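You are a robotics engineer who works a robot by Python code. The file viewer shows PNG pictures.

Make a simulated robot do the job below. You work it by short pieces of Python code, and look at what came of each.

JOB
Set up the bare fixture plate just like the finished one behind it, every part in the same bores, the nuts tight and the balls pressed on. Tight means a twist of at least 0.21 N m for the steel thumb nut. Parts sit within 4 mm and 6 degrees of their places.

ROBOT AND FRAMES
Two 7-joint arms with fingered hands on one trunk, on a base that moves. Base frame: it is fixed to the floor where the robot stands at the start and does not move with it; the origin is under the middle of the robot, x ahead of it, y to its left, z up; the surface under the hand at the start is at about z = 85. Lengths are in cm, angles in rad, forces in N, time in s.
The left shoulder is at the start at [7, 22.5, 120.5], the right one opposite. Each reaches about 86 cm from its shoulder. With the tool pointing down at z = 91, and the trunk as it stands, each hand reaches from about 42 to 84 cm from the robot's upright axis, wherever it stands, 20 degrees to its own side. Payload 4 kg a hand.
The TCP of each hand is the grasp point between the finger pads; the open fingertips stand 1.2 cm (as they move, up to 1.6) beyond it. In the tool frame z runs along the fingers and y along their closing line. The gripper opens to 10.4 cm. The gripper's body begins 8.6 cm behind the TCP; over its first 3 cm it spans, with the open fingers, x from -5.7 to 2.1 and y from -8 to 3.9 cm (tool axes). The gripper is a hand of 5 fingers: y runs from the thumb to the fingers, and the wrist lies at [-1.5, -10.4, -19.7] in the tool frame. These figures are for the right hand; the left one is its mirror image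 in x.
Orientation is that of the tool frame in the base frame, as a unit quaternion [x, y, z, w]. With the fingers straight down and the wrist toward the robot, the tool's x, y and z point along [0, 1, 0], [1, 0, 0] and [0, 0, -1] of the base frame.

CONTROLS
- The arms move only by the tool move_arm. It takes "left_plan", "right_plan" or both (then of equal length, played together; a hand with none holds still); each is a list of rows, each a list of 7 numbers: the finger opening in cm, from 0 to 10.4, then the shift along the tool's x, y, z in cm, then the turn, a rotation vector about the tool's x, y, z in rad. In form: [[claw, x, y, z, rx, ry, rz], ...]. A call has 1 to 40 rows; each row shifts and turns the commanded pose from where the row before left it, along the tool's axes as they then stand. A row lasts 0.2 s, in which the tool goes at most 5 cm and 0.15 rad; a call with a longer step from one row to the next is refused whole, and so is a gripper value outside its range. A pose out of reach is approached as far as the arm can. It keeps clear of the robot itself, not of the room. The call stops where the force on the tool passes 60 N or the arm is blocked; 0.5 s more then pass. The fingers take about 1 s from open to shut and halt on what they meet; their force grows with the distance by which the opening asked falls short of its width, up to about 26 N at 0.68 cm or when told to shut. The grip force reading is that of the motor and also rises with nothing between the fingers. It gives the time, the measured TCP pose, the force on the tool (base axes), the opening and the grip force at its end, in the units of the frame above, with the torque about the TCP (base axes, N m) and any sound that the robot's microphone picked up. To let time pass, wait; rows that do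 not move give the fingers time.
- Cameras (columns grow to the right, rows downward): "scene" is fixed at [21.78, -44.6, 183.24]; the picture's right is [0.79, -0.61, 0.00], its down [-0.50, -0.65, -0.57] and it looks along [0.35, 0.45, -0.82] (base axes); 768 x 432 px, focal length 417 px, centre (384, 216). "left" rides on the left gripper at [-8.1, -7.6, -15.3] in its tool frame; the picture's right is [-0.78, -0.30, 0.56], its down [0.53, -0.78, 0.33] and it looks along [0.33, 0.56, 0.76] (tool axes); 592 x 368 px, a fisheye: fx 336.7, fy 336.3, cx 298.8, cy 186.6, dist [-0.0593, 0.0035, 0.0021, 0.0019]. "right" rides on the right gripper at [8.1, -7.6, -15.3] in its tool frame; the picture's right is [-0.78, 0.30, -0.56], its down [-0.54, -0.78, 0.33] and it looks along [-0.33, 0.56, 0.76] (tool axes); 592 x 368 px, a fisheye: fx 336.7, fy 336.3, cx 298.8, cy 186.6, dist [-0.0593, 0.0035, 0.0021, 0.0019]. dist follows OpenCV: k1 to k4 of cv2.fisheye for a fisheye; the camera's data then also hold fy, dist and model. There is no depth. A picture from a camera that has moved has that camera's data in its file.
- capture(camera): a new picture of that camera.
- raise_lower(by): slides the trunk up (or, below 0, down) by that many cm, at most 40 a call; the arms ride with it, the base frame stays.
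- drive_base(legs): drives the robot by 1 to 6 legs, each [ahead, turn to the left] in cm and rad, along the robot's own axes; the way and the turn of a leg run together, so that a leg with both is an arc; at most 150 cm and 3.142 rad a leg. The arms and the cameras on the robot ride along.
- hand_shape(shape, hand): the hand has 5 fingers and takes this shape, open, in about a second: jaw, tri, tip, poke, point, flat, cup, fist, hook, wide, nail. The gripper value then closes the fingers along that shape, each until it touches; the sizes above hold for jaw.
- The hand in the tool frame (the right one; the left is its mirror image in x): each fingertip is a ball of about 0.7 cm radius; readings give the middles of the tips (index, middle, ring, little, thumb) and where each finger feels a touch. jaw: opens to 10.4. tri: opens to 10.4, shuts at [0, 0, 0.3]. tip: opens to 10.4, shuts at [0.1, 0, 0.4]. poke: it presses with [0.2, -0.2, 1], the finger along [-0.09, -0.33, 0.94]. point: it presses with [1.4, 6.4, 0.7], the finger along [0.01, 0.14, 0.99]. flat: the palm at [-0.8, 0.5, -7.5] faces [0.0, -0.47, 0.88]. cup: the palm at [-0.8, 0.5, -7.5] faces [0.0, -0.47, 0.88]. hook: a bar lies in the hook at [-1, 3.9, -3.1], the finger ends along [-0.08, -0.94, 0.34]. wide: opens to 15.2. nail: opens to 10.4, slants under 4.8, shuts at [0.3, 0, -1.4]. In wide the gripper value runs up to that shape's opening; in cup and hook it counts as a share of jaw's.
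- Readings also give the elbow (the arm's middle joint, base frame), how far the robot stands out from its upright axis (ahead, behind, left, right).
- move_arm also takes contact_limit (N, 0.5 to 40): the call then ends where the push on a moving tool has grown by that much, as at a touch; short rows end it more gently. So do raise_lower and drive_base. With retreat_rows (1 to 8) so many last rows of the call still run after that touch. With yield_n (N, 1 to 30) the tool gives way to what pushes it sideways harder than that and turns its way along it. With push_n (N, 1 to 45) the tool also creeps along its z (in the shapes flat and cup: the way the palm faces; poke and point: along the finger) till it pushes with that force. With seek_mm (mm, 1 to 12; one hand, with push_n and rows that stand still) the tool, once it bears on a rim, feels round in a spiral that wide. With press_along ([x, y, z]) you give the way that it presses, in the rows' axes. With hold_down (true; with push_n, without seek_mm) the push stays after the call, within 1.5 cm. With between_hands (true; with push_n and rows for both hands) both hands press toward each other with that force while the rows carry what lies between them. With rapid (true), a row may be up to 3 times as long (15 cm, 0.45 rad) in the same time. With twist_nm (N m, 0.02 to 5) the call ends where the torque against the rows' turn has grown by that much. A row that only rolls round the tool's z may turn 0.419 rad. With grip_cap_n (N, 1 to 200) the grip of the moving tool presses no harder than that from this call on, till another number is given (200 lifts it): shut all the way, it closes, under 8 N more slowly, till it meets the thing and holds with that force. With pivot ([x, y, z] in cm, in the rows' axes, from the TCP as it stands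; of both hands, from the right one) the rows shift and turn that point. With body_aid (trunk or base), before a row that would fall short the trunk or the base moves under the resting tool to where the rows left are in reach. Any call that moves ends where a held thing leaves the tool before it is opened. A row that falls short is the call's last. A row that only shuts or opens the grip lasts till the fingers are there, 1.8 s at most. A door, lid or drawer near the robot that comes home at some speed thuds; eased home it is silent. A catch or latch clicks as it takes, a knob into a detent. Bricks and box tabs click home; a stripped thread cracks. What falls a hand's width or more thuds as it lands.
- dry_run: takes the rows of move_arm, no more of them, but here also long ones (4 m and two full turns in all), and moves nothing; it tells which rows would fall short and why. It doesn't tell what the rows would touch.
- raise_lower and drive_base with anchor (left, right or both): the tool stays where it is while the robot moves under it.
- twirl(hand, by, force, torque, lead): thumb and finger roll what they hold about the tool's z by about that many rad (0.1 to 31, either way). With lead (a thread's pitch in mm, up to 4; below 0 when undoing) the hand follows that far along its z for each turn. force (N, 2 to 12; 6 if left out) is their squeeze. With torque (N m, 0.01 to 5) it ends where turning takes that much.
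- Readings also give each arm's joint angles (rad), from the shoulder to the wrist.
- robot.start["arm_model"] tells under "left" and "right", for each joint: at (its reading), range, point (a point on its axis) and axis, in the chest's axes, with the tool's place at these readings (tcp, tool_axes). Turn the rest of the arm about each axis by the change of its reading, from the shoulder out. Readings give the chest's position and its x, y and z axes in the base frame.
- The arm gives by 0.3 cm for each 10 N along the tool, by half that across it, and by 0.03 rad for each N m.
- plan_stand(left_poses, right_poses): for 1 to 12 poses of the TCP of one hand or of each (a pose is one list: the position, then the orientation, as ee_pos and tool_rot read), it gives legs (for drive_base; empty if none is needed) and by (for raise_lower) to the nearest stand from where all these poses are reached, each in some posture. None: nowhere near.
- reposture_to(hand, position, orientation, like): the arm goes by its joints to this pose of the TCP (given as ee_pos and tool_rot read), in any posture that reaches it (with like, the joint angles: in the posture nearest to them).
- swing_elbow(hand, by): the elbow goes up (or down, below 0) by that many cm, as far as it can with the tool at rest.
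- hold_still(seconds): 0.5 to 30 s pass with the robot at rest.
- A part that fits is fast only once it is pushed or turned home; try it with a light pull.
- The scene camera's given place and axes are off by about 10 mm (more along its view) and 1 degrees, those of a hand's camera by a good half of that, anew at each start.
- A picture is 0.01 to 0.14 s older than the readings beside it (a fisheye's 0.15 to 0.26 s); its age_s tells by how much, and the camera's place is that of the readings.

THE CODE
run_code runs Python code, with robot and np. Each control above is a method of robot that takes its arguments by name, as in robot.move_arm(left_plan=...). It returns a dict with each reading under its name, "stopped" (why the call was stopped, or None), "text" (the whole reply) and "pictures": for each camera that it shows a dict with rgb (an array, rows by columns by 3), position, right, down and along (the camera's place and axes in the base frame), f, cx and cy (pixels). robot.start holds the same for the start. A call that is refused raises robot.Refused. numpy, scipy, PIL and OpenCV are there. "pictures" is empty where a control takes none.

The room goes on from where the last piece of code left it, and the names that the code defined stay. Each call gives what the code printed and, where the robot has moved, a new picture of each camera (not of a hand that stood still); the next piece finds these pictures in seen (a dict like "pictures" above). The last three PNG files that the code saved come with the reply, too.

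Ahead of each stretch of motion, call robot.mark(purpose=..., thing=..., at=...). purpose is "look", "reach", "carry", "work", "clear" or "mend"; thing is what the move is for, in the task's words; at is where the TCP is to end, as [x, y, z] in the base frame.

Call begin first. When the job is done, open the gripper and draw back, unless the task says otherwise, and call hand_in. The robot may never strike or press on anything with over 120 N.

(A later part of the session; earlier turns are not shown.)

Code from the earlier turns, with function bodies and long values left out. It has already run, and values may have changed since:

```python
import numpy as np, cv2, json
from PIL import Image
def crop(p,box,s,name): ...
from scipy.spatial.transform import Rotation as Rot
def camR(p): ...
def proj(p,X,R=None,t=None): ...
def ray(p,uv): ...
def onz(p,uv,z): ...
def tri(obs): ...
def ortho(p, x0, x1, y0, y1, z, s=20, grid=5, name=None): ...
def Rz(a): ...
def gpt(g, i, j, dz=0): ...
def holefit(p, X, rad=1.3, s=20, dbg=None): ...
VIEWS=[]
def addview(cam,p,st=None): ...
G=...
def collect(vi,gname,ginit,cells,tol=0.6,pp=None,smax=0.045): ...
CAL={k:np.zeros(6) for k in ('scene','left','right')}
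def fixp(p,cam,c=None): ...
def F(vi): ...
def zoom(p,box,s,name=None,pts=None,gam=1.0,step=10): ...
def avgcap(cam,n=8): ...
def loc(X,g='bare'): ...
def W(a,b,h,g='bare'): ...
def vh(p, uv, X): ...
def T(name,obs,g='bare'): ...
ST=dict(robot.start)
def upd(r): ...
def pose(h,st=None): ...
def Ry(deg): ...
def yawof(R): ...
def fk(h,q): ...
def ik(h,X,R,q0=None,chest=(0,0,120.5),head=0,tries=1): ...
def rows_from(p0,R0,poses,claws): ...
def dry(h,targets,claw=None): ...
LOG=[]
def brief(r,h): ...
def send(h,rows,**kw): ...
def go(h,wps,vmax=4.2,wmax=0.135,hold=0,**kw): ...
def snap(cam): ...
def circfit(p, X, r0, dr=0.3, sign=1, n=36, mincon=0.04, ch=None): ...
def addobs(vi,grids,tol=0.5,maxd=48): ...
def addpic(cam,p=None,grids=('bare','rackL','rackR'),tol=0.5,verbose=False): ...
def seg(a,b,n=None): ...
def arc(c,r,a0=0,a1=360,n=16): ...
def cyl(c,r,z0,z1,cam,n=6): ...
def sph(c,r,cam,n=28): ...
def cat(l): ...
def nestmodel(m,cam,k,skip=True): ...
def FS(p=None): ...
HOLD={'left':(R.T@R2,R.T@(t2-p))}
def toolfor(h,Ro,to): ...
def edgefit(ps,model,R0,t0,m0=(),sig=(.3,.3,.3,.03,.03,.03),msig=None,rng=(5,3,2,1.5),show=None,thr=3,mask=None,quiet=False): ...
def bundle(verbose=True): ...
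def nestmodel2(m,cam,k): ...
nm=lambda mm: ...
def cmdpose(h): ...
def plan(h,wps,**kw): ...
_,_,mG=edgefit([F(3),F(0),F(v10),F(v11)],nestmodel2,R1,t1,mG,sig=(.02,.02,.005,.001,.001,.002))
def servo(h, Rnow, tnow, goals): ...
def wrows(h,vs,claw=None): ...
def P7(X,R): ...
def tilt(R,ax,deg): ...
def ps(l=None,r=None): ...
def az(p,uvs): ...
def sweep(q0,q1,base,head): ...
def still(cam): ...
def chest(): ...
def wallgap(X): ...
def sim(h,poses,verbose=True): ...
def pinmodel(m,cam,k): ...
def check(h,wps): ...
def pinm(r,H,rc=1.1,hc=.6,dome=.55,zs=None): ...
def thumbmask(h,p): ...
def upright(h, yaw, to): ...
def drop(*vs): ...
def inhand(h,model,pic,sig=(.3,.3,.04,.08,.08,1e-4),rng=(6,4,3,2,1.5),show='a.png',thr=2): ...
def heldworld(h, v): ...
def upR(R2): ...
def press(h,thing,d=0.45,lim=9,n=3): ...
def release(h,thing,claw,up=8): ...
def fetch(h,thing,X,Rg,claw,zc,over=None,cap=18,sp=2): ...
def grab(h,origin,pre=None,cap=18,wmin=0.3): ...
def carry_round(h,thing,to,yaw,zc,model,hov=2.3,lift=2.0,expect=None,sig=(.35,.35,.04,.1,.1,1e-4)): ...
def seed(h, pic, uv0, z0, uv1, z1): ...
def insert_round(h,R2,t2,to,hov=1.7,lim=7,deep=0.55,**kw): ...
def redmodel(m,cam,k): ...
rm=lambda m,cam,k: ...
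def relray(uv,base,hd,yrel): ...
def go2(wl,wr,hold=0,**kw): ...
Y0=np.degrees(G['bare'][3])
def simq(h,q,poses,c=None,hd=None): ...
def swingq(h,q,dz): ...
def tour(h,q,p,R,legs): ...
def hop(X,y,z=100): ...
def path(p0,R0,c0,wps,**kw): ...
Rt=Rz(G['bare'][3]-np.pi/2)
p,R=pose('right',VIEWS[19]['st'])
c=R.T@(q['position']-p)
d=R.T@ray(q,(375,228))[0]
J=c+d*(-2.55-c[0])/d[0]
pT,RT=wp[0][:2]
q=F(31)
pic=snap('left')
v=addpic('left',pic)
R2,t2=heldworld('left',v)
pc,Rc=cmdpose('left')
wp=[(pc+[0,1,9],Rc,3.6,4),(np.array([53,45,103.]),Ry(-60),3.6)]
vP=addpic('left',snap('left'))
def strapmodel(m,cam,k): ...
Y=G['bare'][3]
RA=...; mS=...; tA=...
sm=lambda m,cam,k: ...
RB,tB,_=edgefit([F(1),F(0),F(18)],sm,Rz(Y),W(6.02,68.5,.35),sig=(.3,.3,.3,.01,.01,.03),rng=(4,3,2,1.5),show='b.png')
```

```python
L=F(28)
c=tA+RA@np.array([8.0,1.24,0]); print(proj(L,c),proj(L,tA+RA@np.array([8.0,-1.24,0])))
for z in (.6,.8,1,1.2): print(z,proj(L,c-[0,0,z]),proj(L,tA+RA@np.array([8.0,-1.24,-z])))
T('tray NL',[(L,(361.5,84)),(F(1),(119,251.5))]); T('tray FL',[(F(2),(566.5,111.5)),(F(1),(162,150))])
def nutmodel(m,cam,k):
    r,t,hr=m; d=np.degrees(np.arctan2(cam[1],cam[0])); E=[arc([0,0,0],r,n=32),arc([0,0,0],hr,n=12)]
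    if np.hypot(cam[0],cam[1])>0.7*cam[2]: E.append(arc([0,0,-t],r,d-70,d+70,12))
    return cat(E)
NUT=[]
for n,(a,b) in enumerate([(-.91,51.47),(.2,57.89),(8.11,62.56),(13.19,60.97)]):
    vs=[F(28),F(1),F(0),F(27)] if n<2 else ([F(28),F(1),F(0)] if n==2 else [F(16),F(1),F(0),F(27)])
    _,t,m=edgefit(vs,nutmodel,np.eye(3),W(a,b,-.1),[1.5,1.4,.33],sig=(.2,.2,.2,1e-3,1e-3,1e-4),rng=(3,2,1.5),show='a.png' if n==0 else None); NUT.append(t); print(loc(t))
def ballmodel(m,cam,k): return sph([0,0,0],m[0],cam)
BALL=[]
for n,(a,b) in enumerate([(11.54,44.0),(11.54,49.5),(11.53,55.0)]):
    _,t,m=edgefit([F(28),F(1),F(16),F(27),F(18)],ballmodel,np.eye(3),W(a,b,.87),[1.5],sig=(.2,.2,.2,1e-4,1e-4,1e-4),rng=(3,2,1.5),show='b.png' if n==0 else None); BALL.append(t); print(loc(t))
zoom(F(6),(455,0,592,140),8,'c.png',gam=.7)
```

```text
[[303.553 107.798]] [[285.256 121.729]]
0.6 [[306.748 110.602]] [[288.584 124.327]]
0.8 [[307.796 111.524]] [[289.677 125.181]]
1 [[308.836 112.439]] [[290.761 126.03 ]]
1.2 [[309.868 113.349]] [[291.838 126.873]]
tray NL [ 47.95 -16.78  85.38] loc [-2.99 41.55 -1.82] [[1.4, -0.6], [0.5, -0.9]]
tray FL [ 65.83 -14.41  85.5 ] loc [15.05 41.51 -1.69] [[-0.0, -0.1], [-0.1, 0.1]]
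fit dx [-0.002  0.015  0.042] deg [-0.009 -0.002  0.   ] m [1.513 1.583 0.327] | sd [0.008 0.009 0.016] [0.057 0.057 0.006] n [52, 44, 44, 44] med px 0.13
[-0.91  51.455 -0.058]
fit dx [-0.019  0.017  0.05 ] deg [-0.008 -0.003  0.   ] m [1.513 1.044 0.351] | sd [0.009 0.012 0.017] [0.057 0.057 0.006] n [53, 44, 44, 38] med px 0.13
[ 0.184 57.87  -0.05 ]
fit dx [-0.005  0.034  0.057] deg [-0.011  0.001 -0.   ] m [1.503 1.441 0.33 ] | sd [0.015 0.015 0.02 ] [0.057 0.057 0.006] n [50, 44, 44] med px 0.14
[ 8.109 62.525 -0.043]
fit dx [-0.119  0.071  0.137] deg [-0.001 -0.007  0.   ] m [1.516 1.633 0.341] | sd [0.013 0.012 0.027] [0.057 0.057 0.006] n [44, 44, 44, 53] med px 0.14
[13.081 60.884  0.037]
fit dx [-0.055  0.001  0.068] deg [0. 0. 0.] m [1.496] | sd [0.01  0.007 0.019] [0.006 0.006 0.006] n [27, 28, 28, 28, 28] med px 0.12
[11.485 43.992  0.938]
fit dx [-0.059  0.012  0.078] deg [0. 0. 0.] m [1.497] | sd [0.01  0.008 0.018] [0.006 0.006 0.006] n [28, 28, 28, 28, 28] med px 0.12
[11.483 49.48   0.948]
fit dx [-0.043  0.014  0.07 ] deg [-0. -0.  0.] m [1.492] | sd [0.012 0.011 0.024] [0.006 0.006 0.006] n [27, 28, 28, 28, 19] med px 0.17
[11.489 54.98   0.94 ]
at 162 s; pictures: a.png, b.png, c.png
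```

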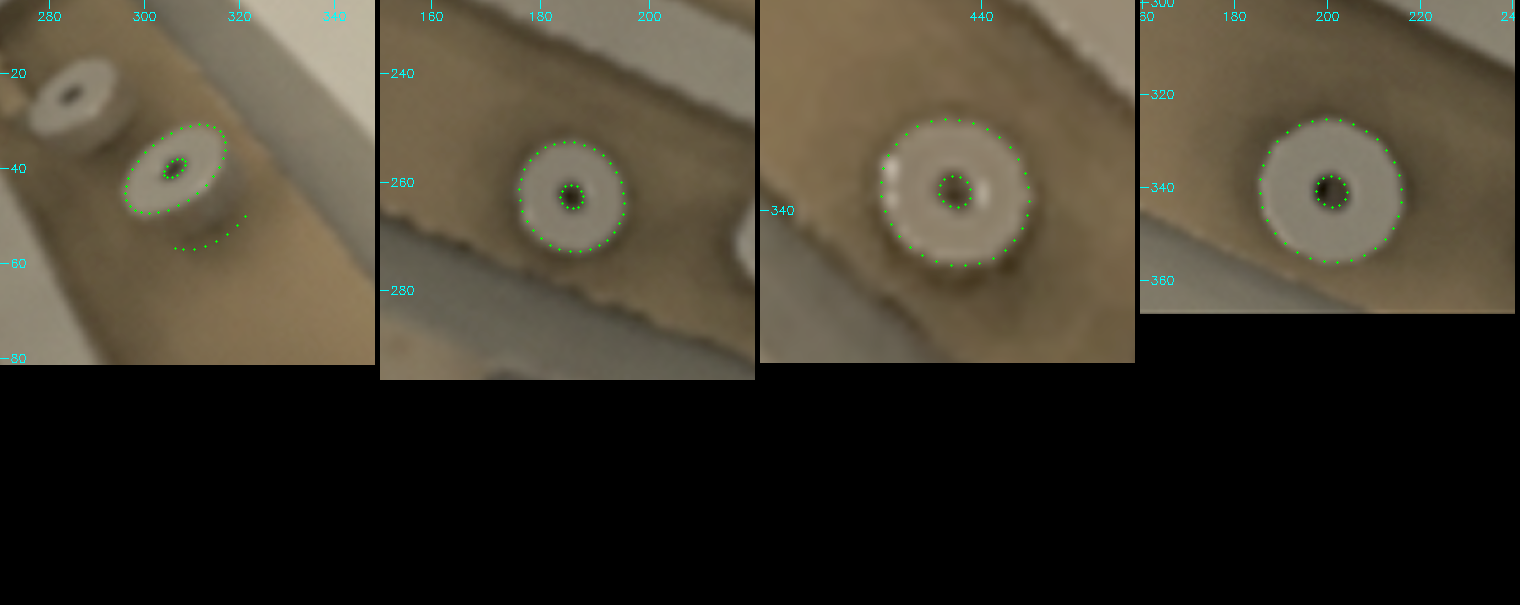

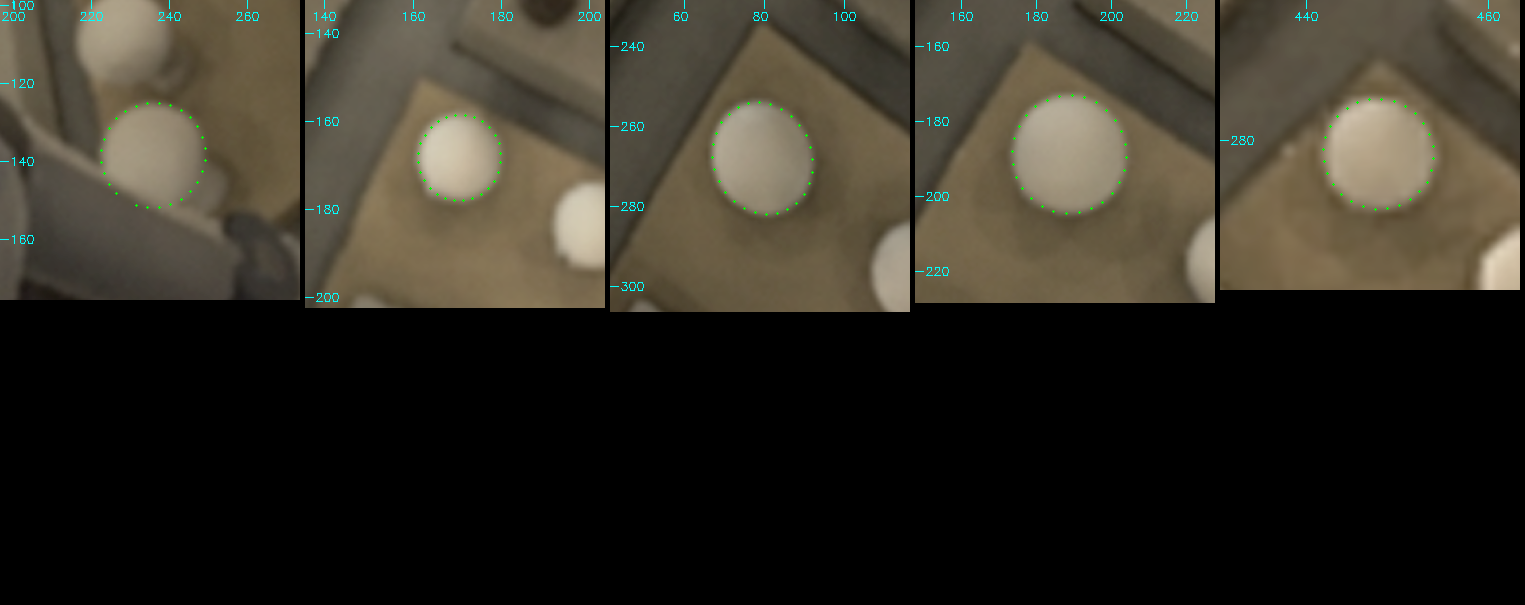

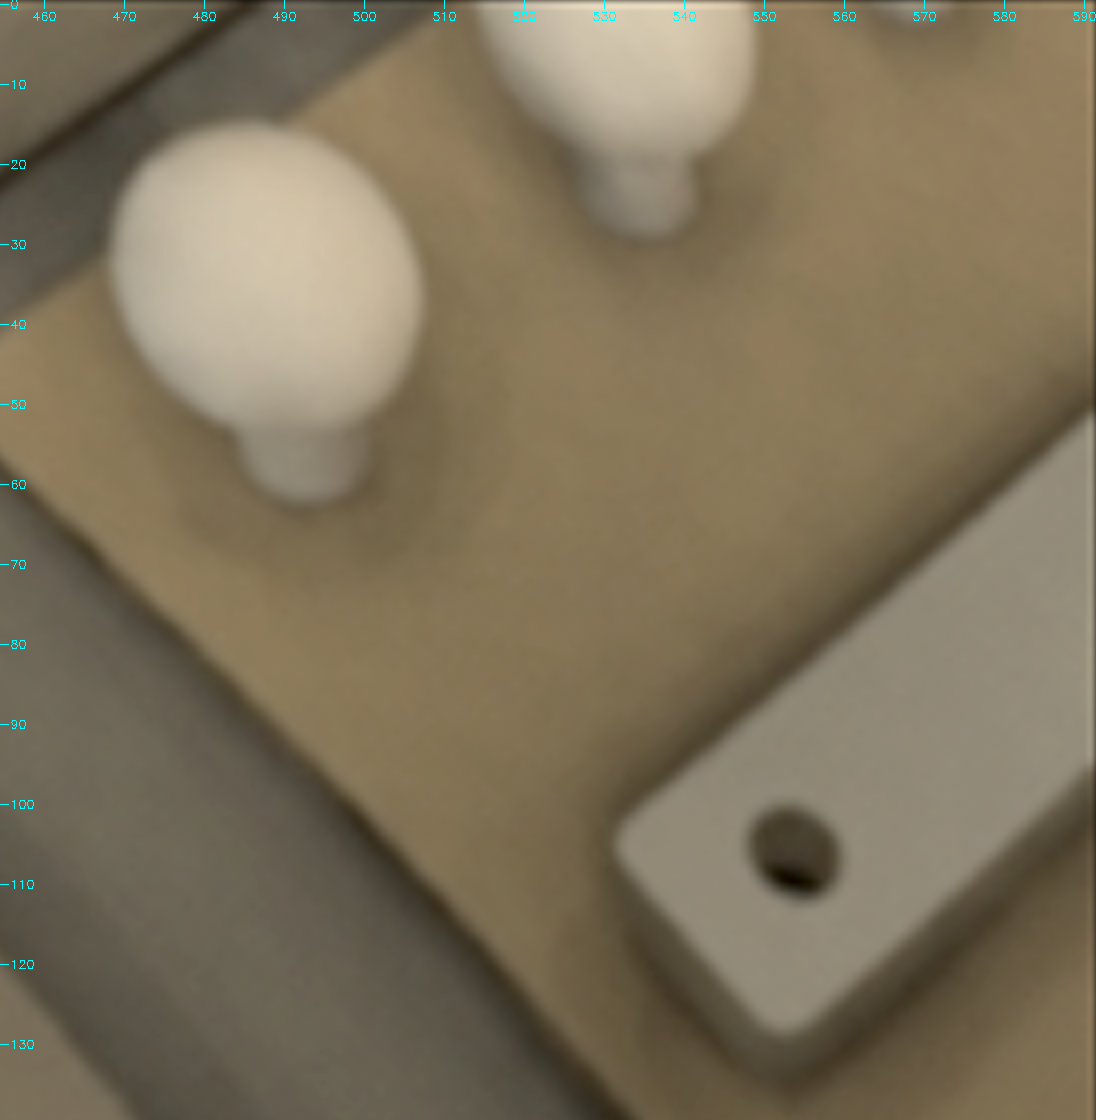

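```python
mS=np.array([8.02,1.24,1.0,6.6,.43])
yA=np.degrees(np.arctan2(RA[1,0],RA[0,0]))-90; RG=tilt(Ry(yA),0,-2); X=np.r_[tA[:2],85.6+1.15]+RG@np.array([0.03,0.08,0])
robot.mark(purpose='reach',thing='strap',at=X.tolist())
wp=[(X+[0,0,5],RG,3.7,3),(X+[0,0,1.3],RG,3.7,0,2)]
pc,Rc=cmdpose('right'); o=sim('right',path(pc,Rc,3,wp)[0]); 
tour('right',o[-1][0],X+[0,0,1.3],RG,[('up',[(np.r_[X[:2],99],RG,3)]),('green',[(W(10,5,11.5),Ry(Y0+90),3),(W(10,5,5),Ry(Y0+90),3),(W(10,5,12),Ry(Y0+90),3,0)]),('strapB',hop(W(6,68.5,0),Y0-90)),('blue',hop(W(5,25,5),Y0))])
if check('right',wp):
    r=go('right',wp,hold=1); pic=snap('right'); q=fixp(pic,'right')
    a,b,_=edgefit([q],sm,RA,tA,sig=(.3,.3,.05,.002,.002,.03),rng=(5,3,2,1.5),show='a.png',mask=thumbmask('right',q)); p,R=pose('right'); print(R.T@(b-p))
```

```text
end q [-0.05  0.8   0.02  2.18  0.65 -1.31  0.34] elbow [ 19.1 -39.6  97.1] min wall gap elbow 15.0 wrist 26.8 err 0.00
up       [ 0.22  0.9   0.06  2.27  0.86 -1.59  0.43] elbow [ 25. -42. 101.] gap 15.5 wrist 26.8 margin 0.25 err 0.00
green    [ 1.01 -0.02 -0.86  1.5   1.17 -1.56 -0.48] elbow [ 46. -13. 104.] gap 15.7 wrist 27.5 margin 0.23 err 0.00
strapB   [ 0.74  1.07 -0.49  1.79  0.56 -2.01  1.62] elbow [ 31. -44. 109.] gap 12.4 wrist 20.7 margin 0.00 err 3.54
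blue     [ 1.04  0.52 -1.05  2.31  0.67 -1.91  1.24] elbow [ 44. -30. 106.] gap 12.1 wrist 21.8 margin 0.00 err 1.77
end q [-0.05  0.8   0.02  2.18  0.65 -1.31  0.34] elbow [ 19.1 -39.6  97.1] min wall gap elbow 15.0 wrist 26.8 err 0.00
7 rows: every row is in reach
right t163.9 pos [ 56.8  -24.82  87.95] loc [ 4.75 50.67  0.75] yaw 6.81 tilt [1.77 0.27] F [0.3, 0.4, 0.4] M [0.05, 0.03, 0.02] open 3.65 gf 0.0  right joints allow a turn about the tool's z of: [1.571, -3.665]
fit dx [-0.012  0.058 -0.13 ] deg [ 0.05   0.036 -0.249] m [] | sd [0.007 0.02  0.04 ] [0.113 0.114 0.09 ] n [79] med px 0.27
[-0.037 -0.254  1.491]
at 164 s; pictures: scene, right, a.png
```

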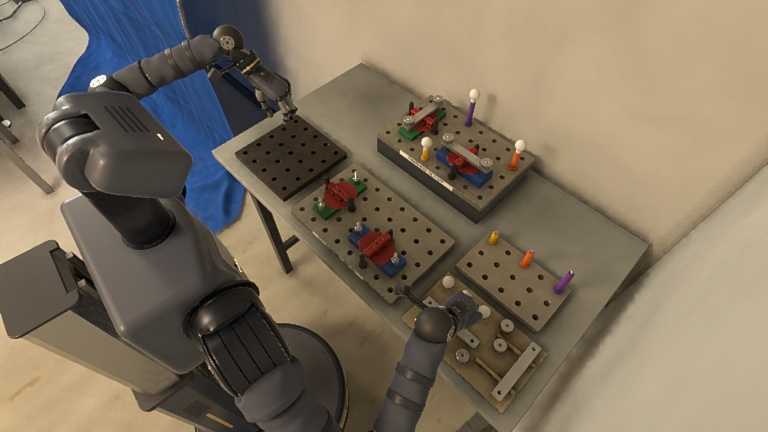

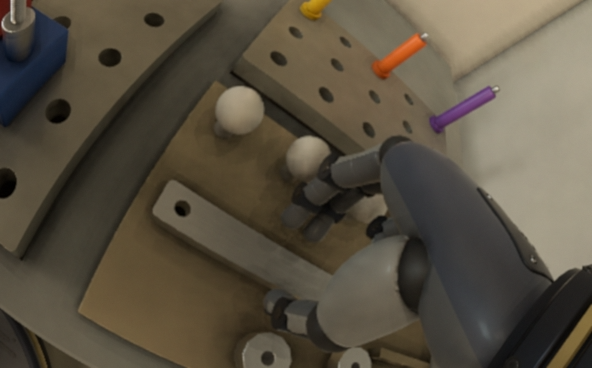

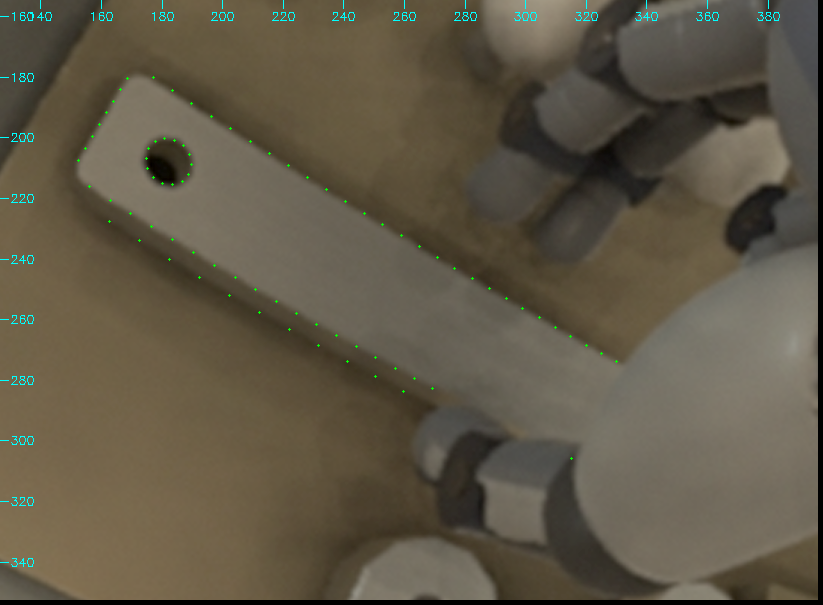

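```python
r=send('right',[[3.7,0,-0.15,0.45,0,0,0],[3.7,0,-0.05,0.4,0,0,0]]+[[3.7,0,0,0.2,0,0,0]]*5,contact_limit=2.5)
r=send('right',[[0,0,0,0,0,0,0],[0,0,0,0,0,0,0]],grip_cap_n=12); print(ST['right_fingertips'])
p,R=pose('right'); HOLD['right']=(R.T@a,R.T@(b-p)); print(HOLD['right'][1])
pic=snap('right'); inhand('right',sm,pic,sig=(.2,.2,.05,.02,.02,.03),rng=(4,3,2,1.5),thr=3)
```

```text
right t165.7 pos [ 56.58 -24.87  86.93] loc [ 4.53 50.69 -0.27] yaw 6.81 tilt [1.77 0.27] F [0.9, 0.0, 2.1] M [-0.03, 0.09, 0.04] open 3.54 gf 0.0 STOPPED: stopped in row 6 (right hand): the force on the tool changed by as much as was asked; the commanded pose now lies on the row's line, as far along as the tool got right_touch: [-, -, -, -, [0.44, -3.03, 1.24]] | right joints allow a turn about the tool's z of: [1.745, -3.665] | stopped in row 6 (right hand): the force on the tool changed by as much as was asked; the commanded pose now lies on the row's line, as far along as the tool got
right t167.3 pos [ 56.57 -24.87  86.89] loc [ 4.52 50.69 -0.31] yaw 6.81 tilt [1.77 0.27] F [-1.1, 0.6, 0.6] M [0.03, 0.01, 0.02] open 1.84 gf 12.2  right_touch: [[0.87, 1.19, 0.45], [-0.88, 1.14, 0.46], -, -, [0.07, -1.31, 0.37]] | right joints allow a turn about the tool's z of: [1.745, -3.665]
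[[0.86, 1.59, 0.4], [-0.86, 1.62, 0.4], [-2.42, -0.68, -6.15], [-3.64, -0.78, -6.85], [-0.01, -1.78, 0.28]]
[-0.014  0.013  0.439]
fit dx [-0.037  0.094 -0.053] deg [ 1.89   0.131 -1.041] m [] | sd [0.007 0.024 0.046] [0.514 0.634 0.351] n [70] med px 0.14
  in tool [-0.051 -0.082  0.489] axis deg [0.209 3.47 ]
at 167 s; pictures: scene, right, a.png
```

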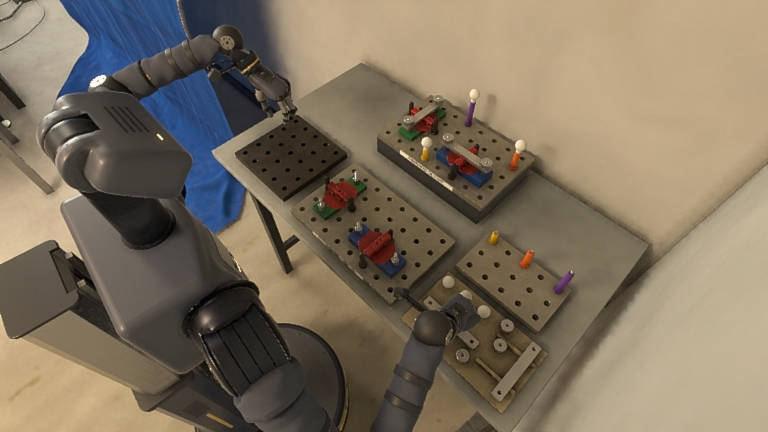

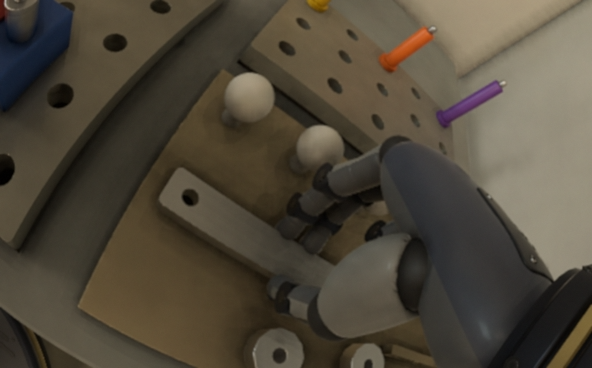

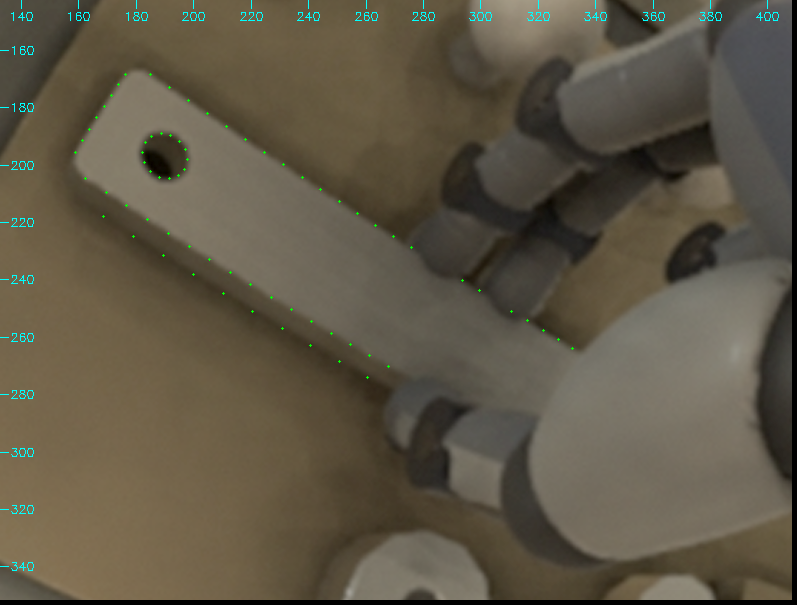

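```python
robot.mark(purpose='carry',thing='strap',at=W(10,5,5).tolist())
H0=HOLD['right']; pic0=pic
r=send('right',wrows('right',[[0,0,.3],[0,0,.6],[0,0,.3],[0,0,0],[0,0,0]]),grip_cap_n=16); print(ST['right_fingertips'])
pic1=snap('right'); inhand('right',sm,pic1,sig=(.2,.2,.2,.08,.05,.03),rng=(6,4,3,2,1.5),thr=3)
Image.fromarray(np.hstack([zoom(x,(150,150,350,320),3.7,gam=.7,step=20) for x in (pic0,pic1)])).save('b.png')
```

```text
right t168.6 pos [ 56.55 -24.82  88.05] loc [ 4.5  50.63  0.85] yaw 6.81 tilt [1.77 0.27] F [-0.5, -0.2, -2.1] M [0.03, 0.02, 0.0] open 1.87 gf 16.3  right_touch: [[0.81, 1.25, 0.32], [-0.8, 1.06, 0.34], -, -, [0.0, -1.27, 0.32]] | right joints allow a turn about the tool's z of: [1.571, -3.665]
[[0.82, 1.63, 0.38], [-0.86, 1.62, 0.4], [-2.44, -0.51, -6.49], [-3.75, -0.51, -6.96], [0.02, -1.69, 0.28]]
fit dx [-0.109 -0.189 -0.026] deg [-1.958  0.271  0.185] m [] | sd [0.008 0.039 0.073] [0.485 0.773 0.41 ] n [72] med px 0.14
  in tool [-0.164  0.102  0.526] axis deg [0.523 1.52 ]
at 169 s; pictures: scene, right, a.png, b.png
```

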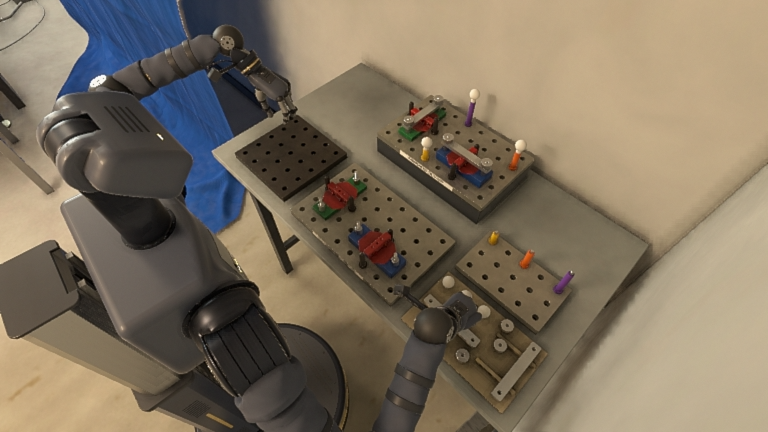

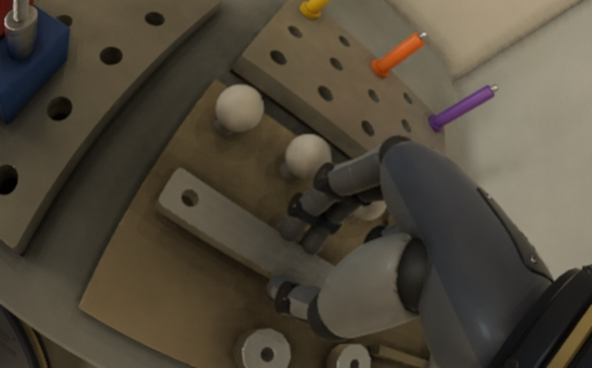

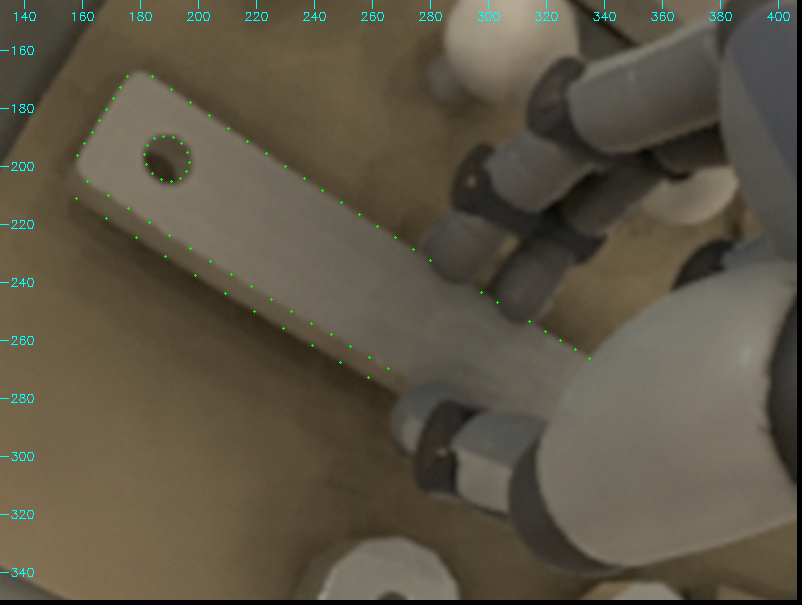

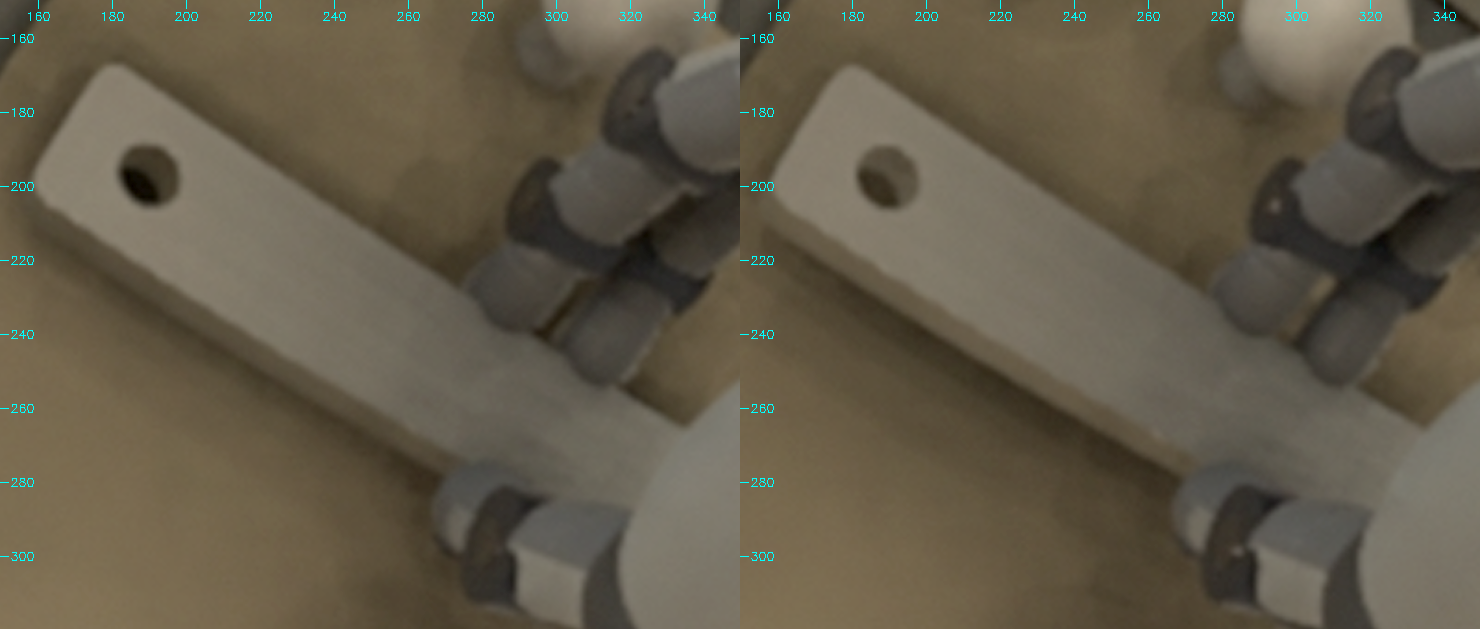

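```python
HOLD['right']=(H0[0],np.array([-0.03,-0.05,0.35])); inhand('right',sm,pic1,sig=(.2,.2,.02,.01,.005,.03),rng=(3,2,1.5),thr=3,show=None)
Rt=Rz(G['bare'][3]+np.pi); pT,RT=toolfor('right',Rt,W(10,5,8.0)); print(yawof(RT),RT[:,2])
pc,Rc=cmdpose('right')
wp=[(np.r_[pc[:2],98.3],Rc,0,5,2.5),(np.r_[pT[:2],98.3],RT,0,2.5),(pT,RT,0,0,1.5)]
if check('right',wp):
    r=go('right',wp,vmax=3.6,wmax=.11,hold=1)
    pic=snap('right'); v=addpic('right',pic); pl=snap('left'); qL=fixp(pl,'left',CAL['left']+VIEWS[vP]['d']); qS=FS(snap('scene'))
    inhand('right',sm,pic,sig=(.2,.2,.05,.03,.02,.03),rng=(5,3,2,1.5),thr=3,show=None); R2,t2=heldworld('right',v)
    vl=addpic('left',pl); qL=F(vl); qR=F(v)
    R2,t2,_=edgefit([qR,qL,qS],sm,R2,t2,sig=(.2,.2,.2,.05,.03,.03),rng=(4,3,2,1.5),show='a.png',mask=thumbmask('right',qR))
    print(loc(t2),np.degrees(Rot.from_matrix(Rt.T@R2).as_rotvec()),[loc(t2+R2@np.array([s*6.6,0,-1])) for s in (1,-1)])
```

```text
fit dx [-0.129 -0.093 -0.008] deg [-0.501  0.071  0.347] m [] | sd [0.008 0.012 0.019] [0.346 0.262 0.165] n [71] med px 0.24
  in tool [-0.161  0.04   0.363] axis deg [0.29  2.971]
98.44274289693436 [-0.013  0.051 -0.999]
end q [ 0.93  0.01 -0.87  1.5   1.17 -1.48 -0.56] elbow [ 44.5 -14.  101.4] min wall gap elbow 16.0 wrist 26.8 err 0.00
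20 rows: every row is in reach
right t173.6 pos [55.9  21.06 95.55] loc [9.78 5.05 8.35] yaw 98.60 tilt [-0.78  2.7 ] F [0.2, -0.2, -2.1] M [-0.01, -0.02, -0.01] open 1.85 gf 15.9  right_touch: [[0.97, 1.15, 0.43], [-0.78, 1.2, 0.4], -, -, [-0.05, -1.22, 0.3]] | right joints allow a turn about the tool's z of: [1.92, -1.396]
view 35 {'bare': 5, 'rackL': 6, 'rackR': 0}
d [ 0.021 -0.014 -0.07   0.001  0.001 -0.001]
fit dx [ 0.189  0.001 -0.021] deg [-0.638  0.28   1.481] m [] | sd [0.012 0.022 0.044] [0.493 0.704 0.334] n [58] med px 0.25
  in tool [0.028 0.041 0.385] axis deg [0.573 2.335]
  held at [9.746 5.001 8.056] lean deg [-0.257  0.512]  shift by view [-0.006 -0.002  0.084]
view 36 {'bare': 7, 'rackL': 18, 'rackR': 0}
d [-0.022  0.045  0.058 -0.     0.002  0.   ]
fit dx [0.032 0.041 0.072] deg [-0.842 -0.043 -0.056] m [] | sd [0.008 0.007 0.007] [0.335 0.075 0.078] n [60, 124, 104] med px 0.33
[9.72  5.047 8.126] [-1.35   0.21   1.644] [array([3.126, 5.212, 7.1  ]), array([16.32 ,  4.835,  7.153])]
at 174 s; pictures: scene, right, a.png
```

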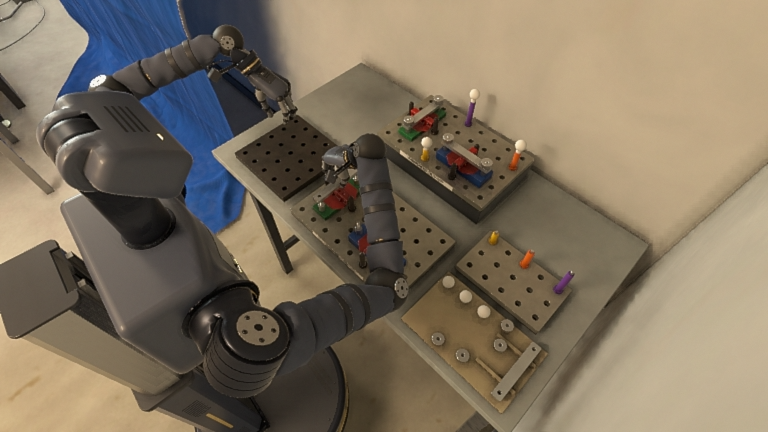

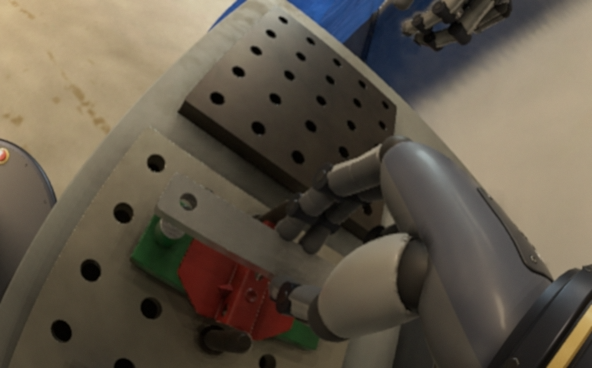

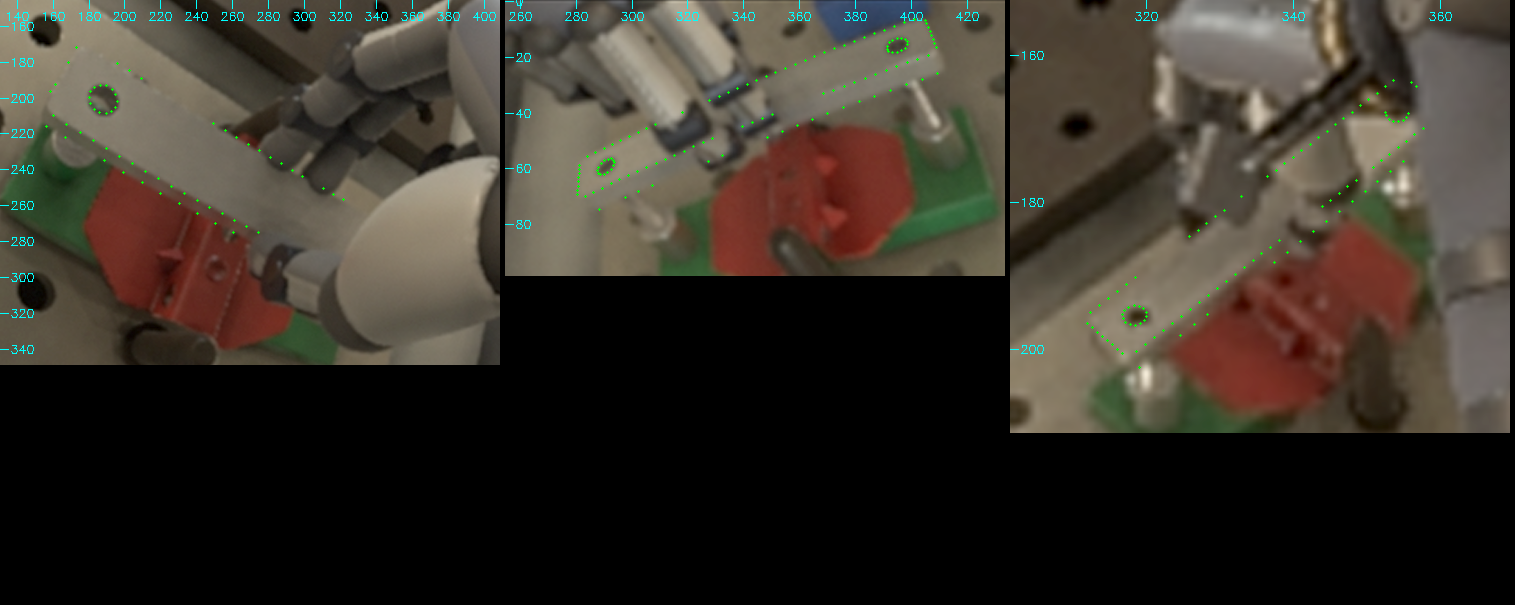

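```python
def studmodel(m,cam,k):
    st,cz,r=m; d=np.degrees(np.arctan2(cam[1],cam[0]))
    return cat([cyl([0,0],r,cz+1,st-.35,cam,12),arc([0,0,cz],0.9,d-130,d+130,18),arc([0,0,st],r-.07,d+110,d+250,8),cyl([0,0],.9,cz-1.6,cz-.2,cam,5)])
STUD={}
for n,(a,b,vs,m) in dict(gn=(3.4,5,[23,24,25,33,32,31],[6.35,3.65,.4]),gf=(16.6,5,[23,24,25,33,26],[6.35,3.65,.4]),bl=(5,18.4,[25,31,32,12,13,7],[7.6,4.85,.4]),br=(5,31.6,[27,34,7,8],[7.6,4.85,.4])).items():
    _,t,mm=edgefit([F(k) for k in vs],studmodel,np.eye(3),W(a,b,0),m,sig=(.15,.15,1e-3,1e-3,1e-3,1e-4),msig=[.2,.15,.03],rng=(2.5,2,1.5),show={'gn':'a.png','gf':'b.png','bl':'c.png'}.get(n)); STUD[n]=t; print(n,loc(t))
```

```text
fit dx [-0.003 -0.04   0.   ] deg [-0.03  -0.009  0.   ] m [6.535 3.579 0.414] | sd [0.006 0.006 0.001] [0.055 0.053 0.006] n [58, 57, 38, 60, 47, 47] med px 0.41
gn [3.392 5.04  0.   ]
fit dx [-0.051  0.075 -0.   ] deg [-0.004 -0.014  0.   ] m [6.233 3.601 0.363] | sd [0.01  0.008 0.001] [0.056 0.057 0.006] n [45, 44, 54, 46, 49] med px 0.37
gf [16.559  4.919 -0.   ]
fit dx [-0.049 -0.043  0.   ] deg [-0.003 -0.002  0.   ] m [7.771 4.819 0.416] | sd [0.006 0.007 0.001] [0.055 0.052 0.006] n [53, 54, 58, 53, 51, 4] med px 0.33
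bl [ 4.946 18.436  0.   ]
fit dx [ 0.083  0.036 -0.   ] deg [-0.     0.006 -0.   ] m [7.596 4.703 0.427] | sd [0.013 0.015 0.001] [0.057 0.056 0.006] n [58, 59, 14, 30] med px 0.25
br [ 5.087 31.575 -0.   ]
at 174 s; pictures: a.png, b.png, c.png
```

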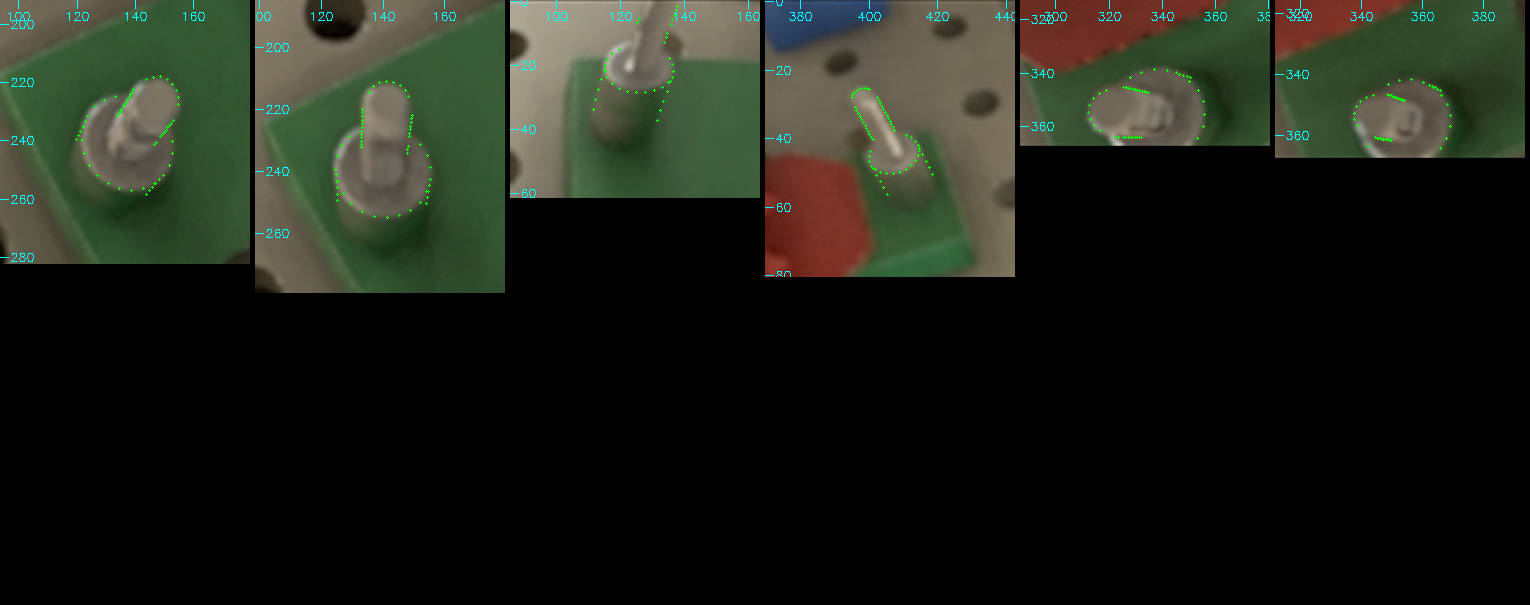

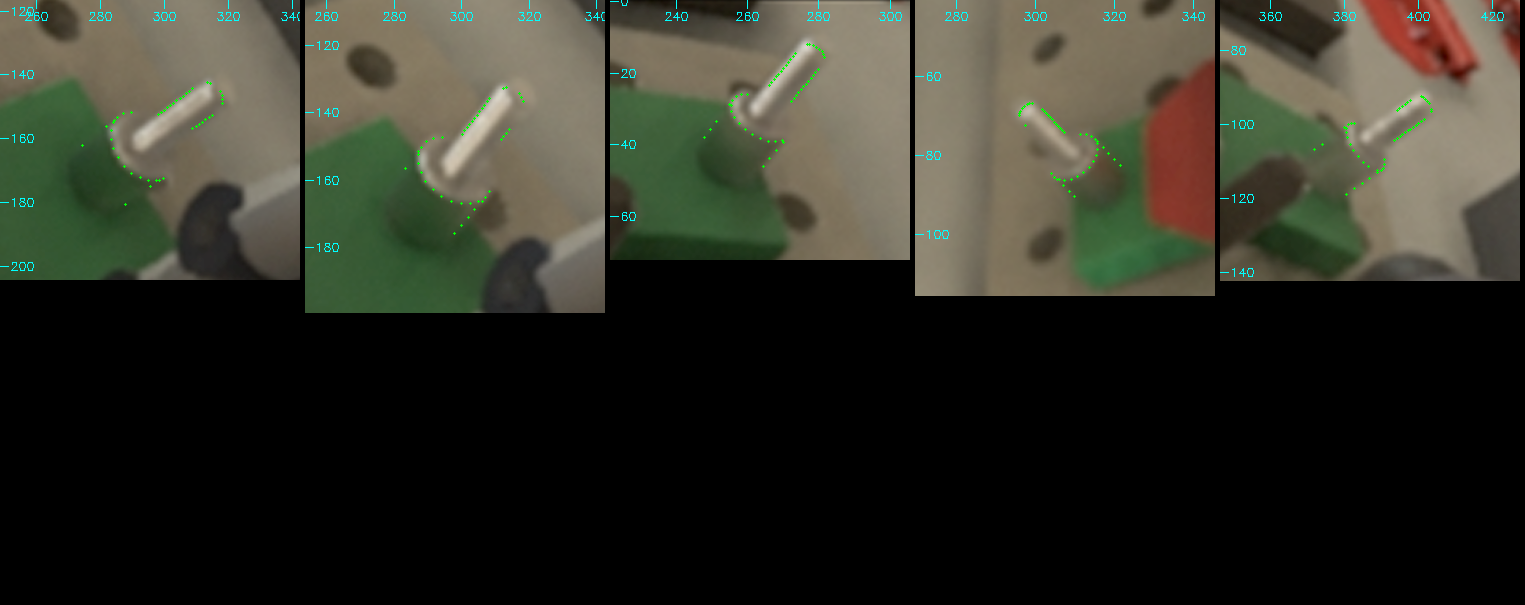

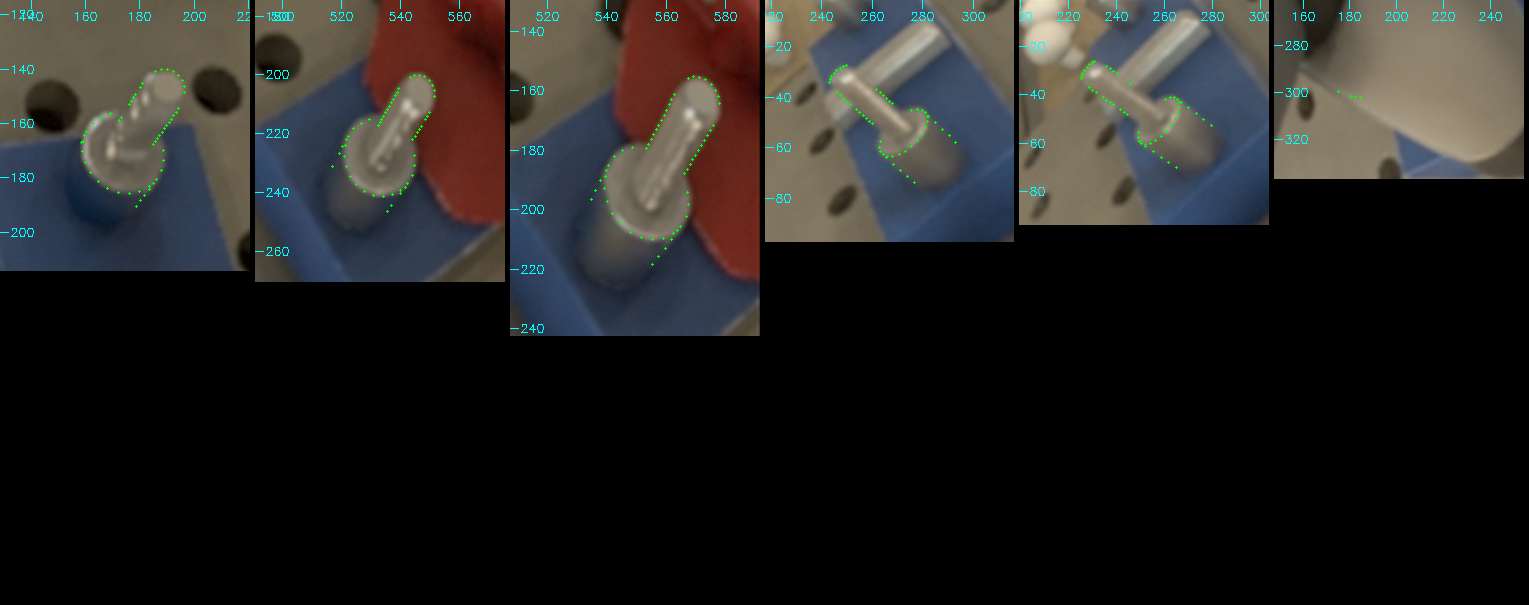

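```python
Rg_,tg_,_=edgefit([F(23),F(24),F(25),F(33)],nm(mG),Rz(G['bare'][3]),W(10,5,0),sig=(.1,.1,.02,.002,.002,.01),rng=(2,1.5)); print([loc(tg_+Rg_@np.array([s*6.6,0,0])) for s in (-1,1)])
Rt=Rz(np.arctan2(Rg_[1,0],Rg_[0,0])+np.pi); c=np.r_[tg_[:2],G['bare'][2]]
r=go('right',servo('right',R2,t2,[(Rt,c+[0,0,7.85],0,0.3),(Rt,c+[0,0,6.4],0,0.25)]),contact_limit=3,hold=1)
def look_strap(show='a.png',scene=True,left=True):
    global qR,qL
    pic=snap('right'); v=addpic('right',pic); R2,t2=heldworld('right',v); qR=F(v); vs=[qR]
    if left: qL=fixp(snap('left'),'left',CAL['left']+VIEWS[vl]['d']); vs.append(qL)
    if scene: vs.append(FS(snap('scene')))
    R2,t2,_=edgefit(vs,sm,R2,t2,sig=(.2,.2,.2,.05,.03,.03),rng=(4,3,2,1.5),show=show,mask=thumbmask('right',qR))
    print(loc(t2),np.degrees(Rot.from_matrix(Rt.T@R2).as_rotvec()),[loc(t2+R2@np.array([s*6.6,0,-1])) for s in (1,-1)]); return R2,t2
p,R=pose('right',LOG[-2]); HOLD['right']=(R.T@R2,R.T@(t2-p-[0,0,.08]))
R2,t2=look_strap()
Image.fromarray(np.hstack([zoom(qR,(130,150,250,270),5,gam=.7),zoom(qL,(270,0,440,120),5,gam=.7)])).save('b.png')
```

```text
fit dx [-0.05   0.005 -0.027] deg [-0.185  0.189  0.494] m [] | sd [0.005 0.004 0.006] [0.058 0.044 0.029] n [181, 202, 210, 183] med px 0.58
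[array([ 3.35 ,  5.052, -0.005]), array([16.55 ,  4.938, -0.049])]
right t176.0 pos [56.18 21.15 93.75] loc [10.08  5.01  6.55] yaw 97.10 tilt [-0.91  1.67] F [0.0, 0.7, -0.8] M [0.0, 0.03, 0.0] open 1.89 gf 16.3  right_touch: [[0.92, 1.23, 0.38], [-0.78, 1.17, 0.32], -, -, [0.01, -1.2, 0.27]] | right joints allow a turn about the tool's z of: [1.745, -1.222]
view 37 {'bare': 5, 'rackL': 8, 'rackR': 0}
d [ 0.003 -0.025 -0.096  0.001  0.002  0.001]
  held at [9.981 5.009 6.353] lean deg [0.07  0.469]  shift by view [-0.023 -0.008  0.106]
fit dx [-0.021 -0.001  0.031] deg [ 1.622  0.926 -0.705] m [] | sd [0.008 0.007 0.008] [0.364 0.096 0.074] n [66, 108, 97] med px 0.33
[10.002  5.009  6.384] [ 1.156  0.85  -1.107] [array([3.418, 4.96 , 5.286]), array([16.616,  5.098,  5.484])]
at 176 s; pictures: scene, right, a.png, b.png
```

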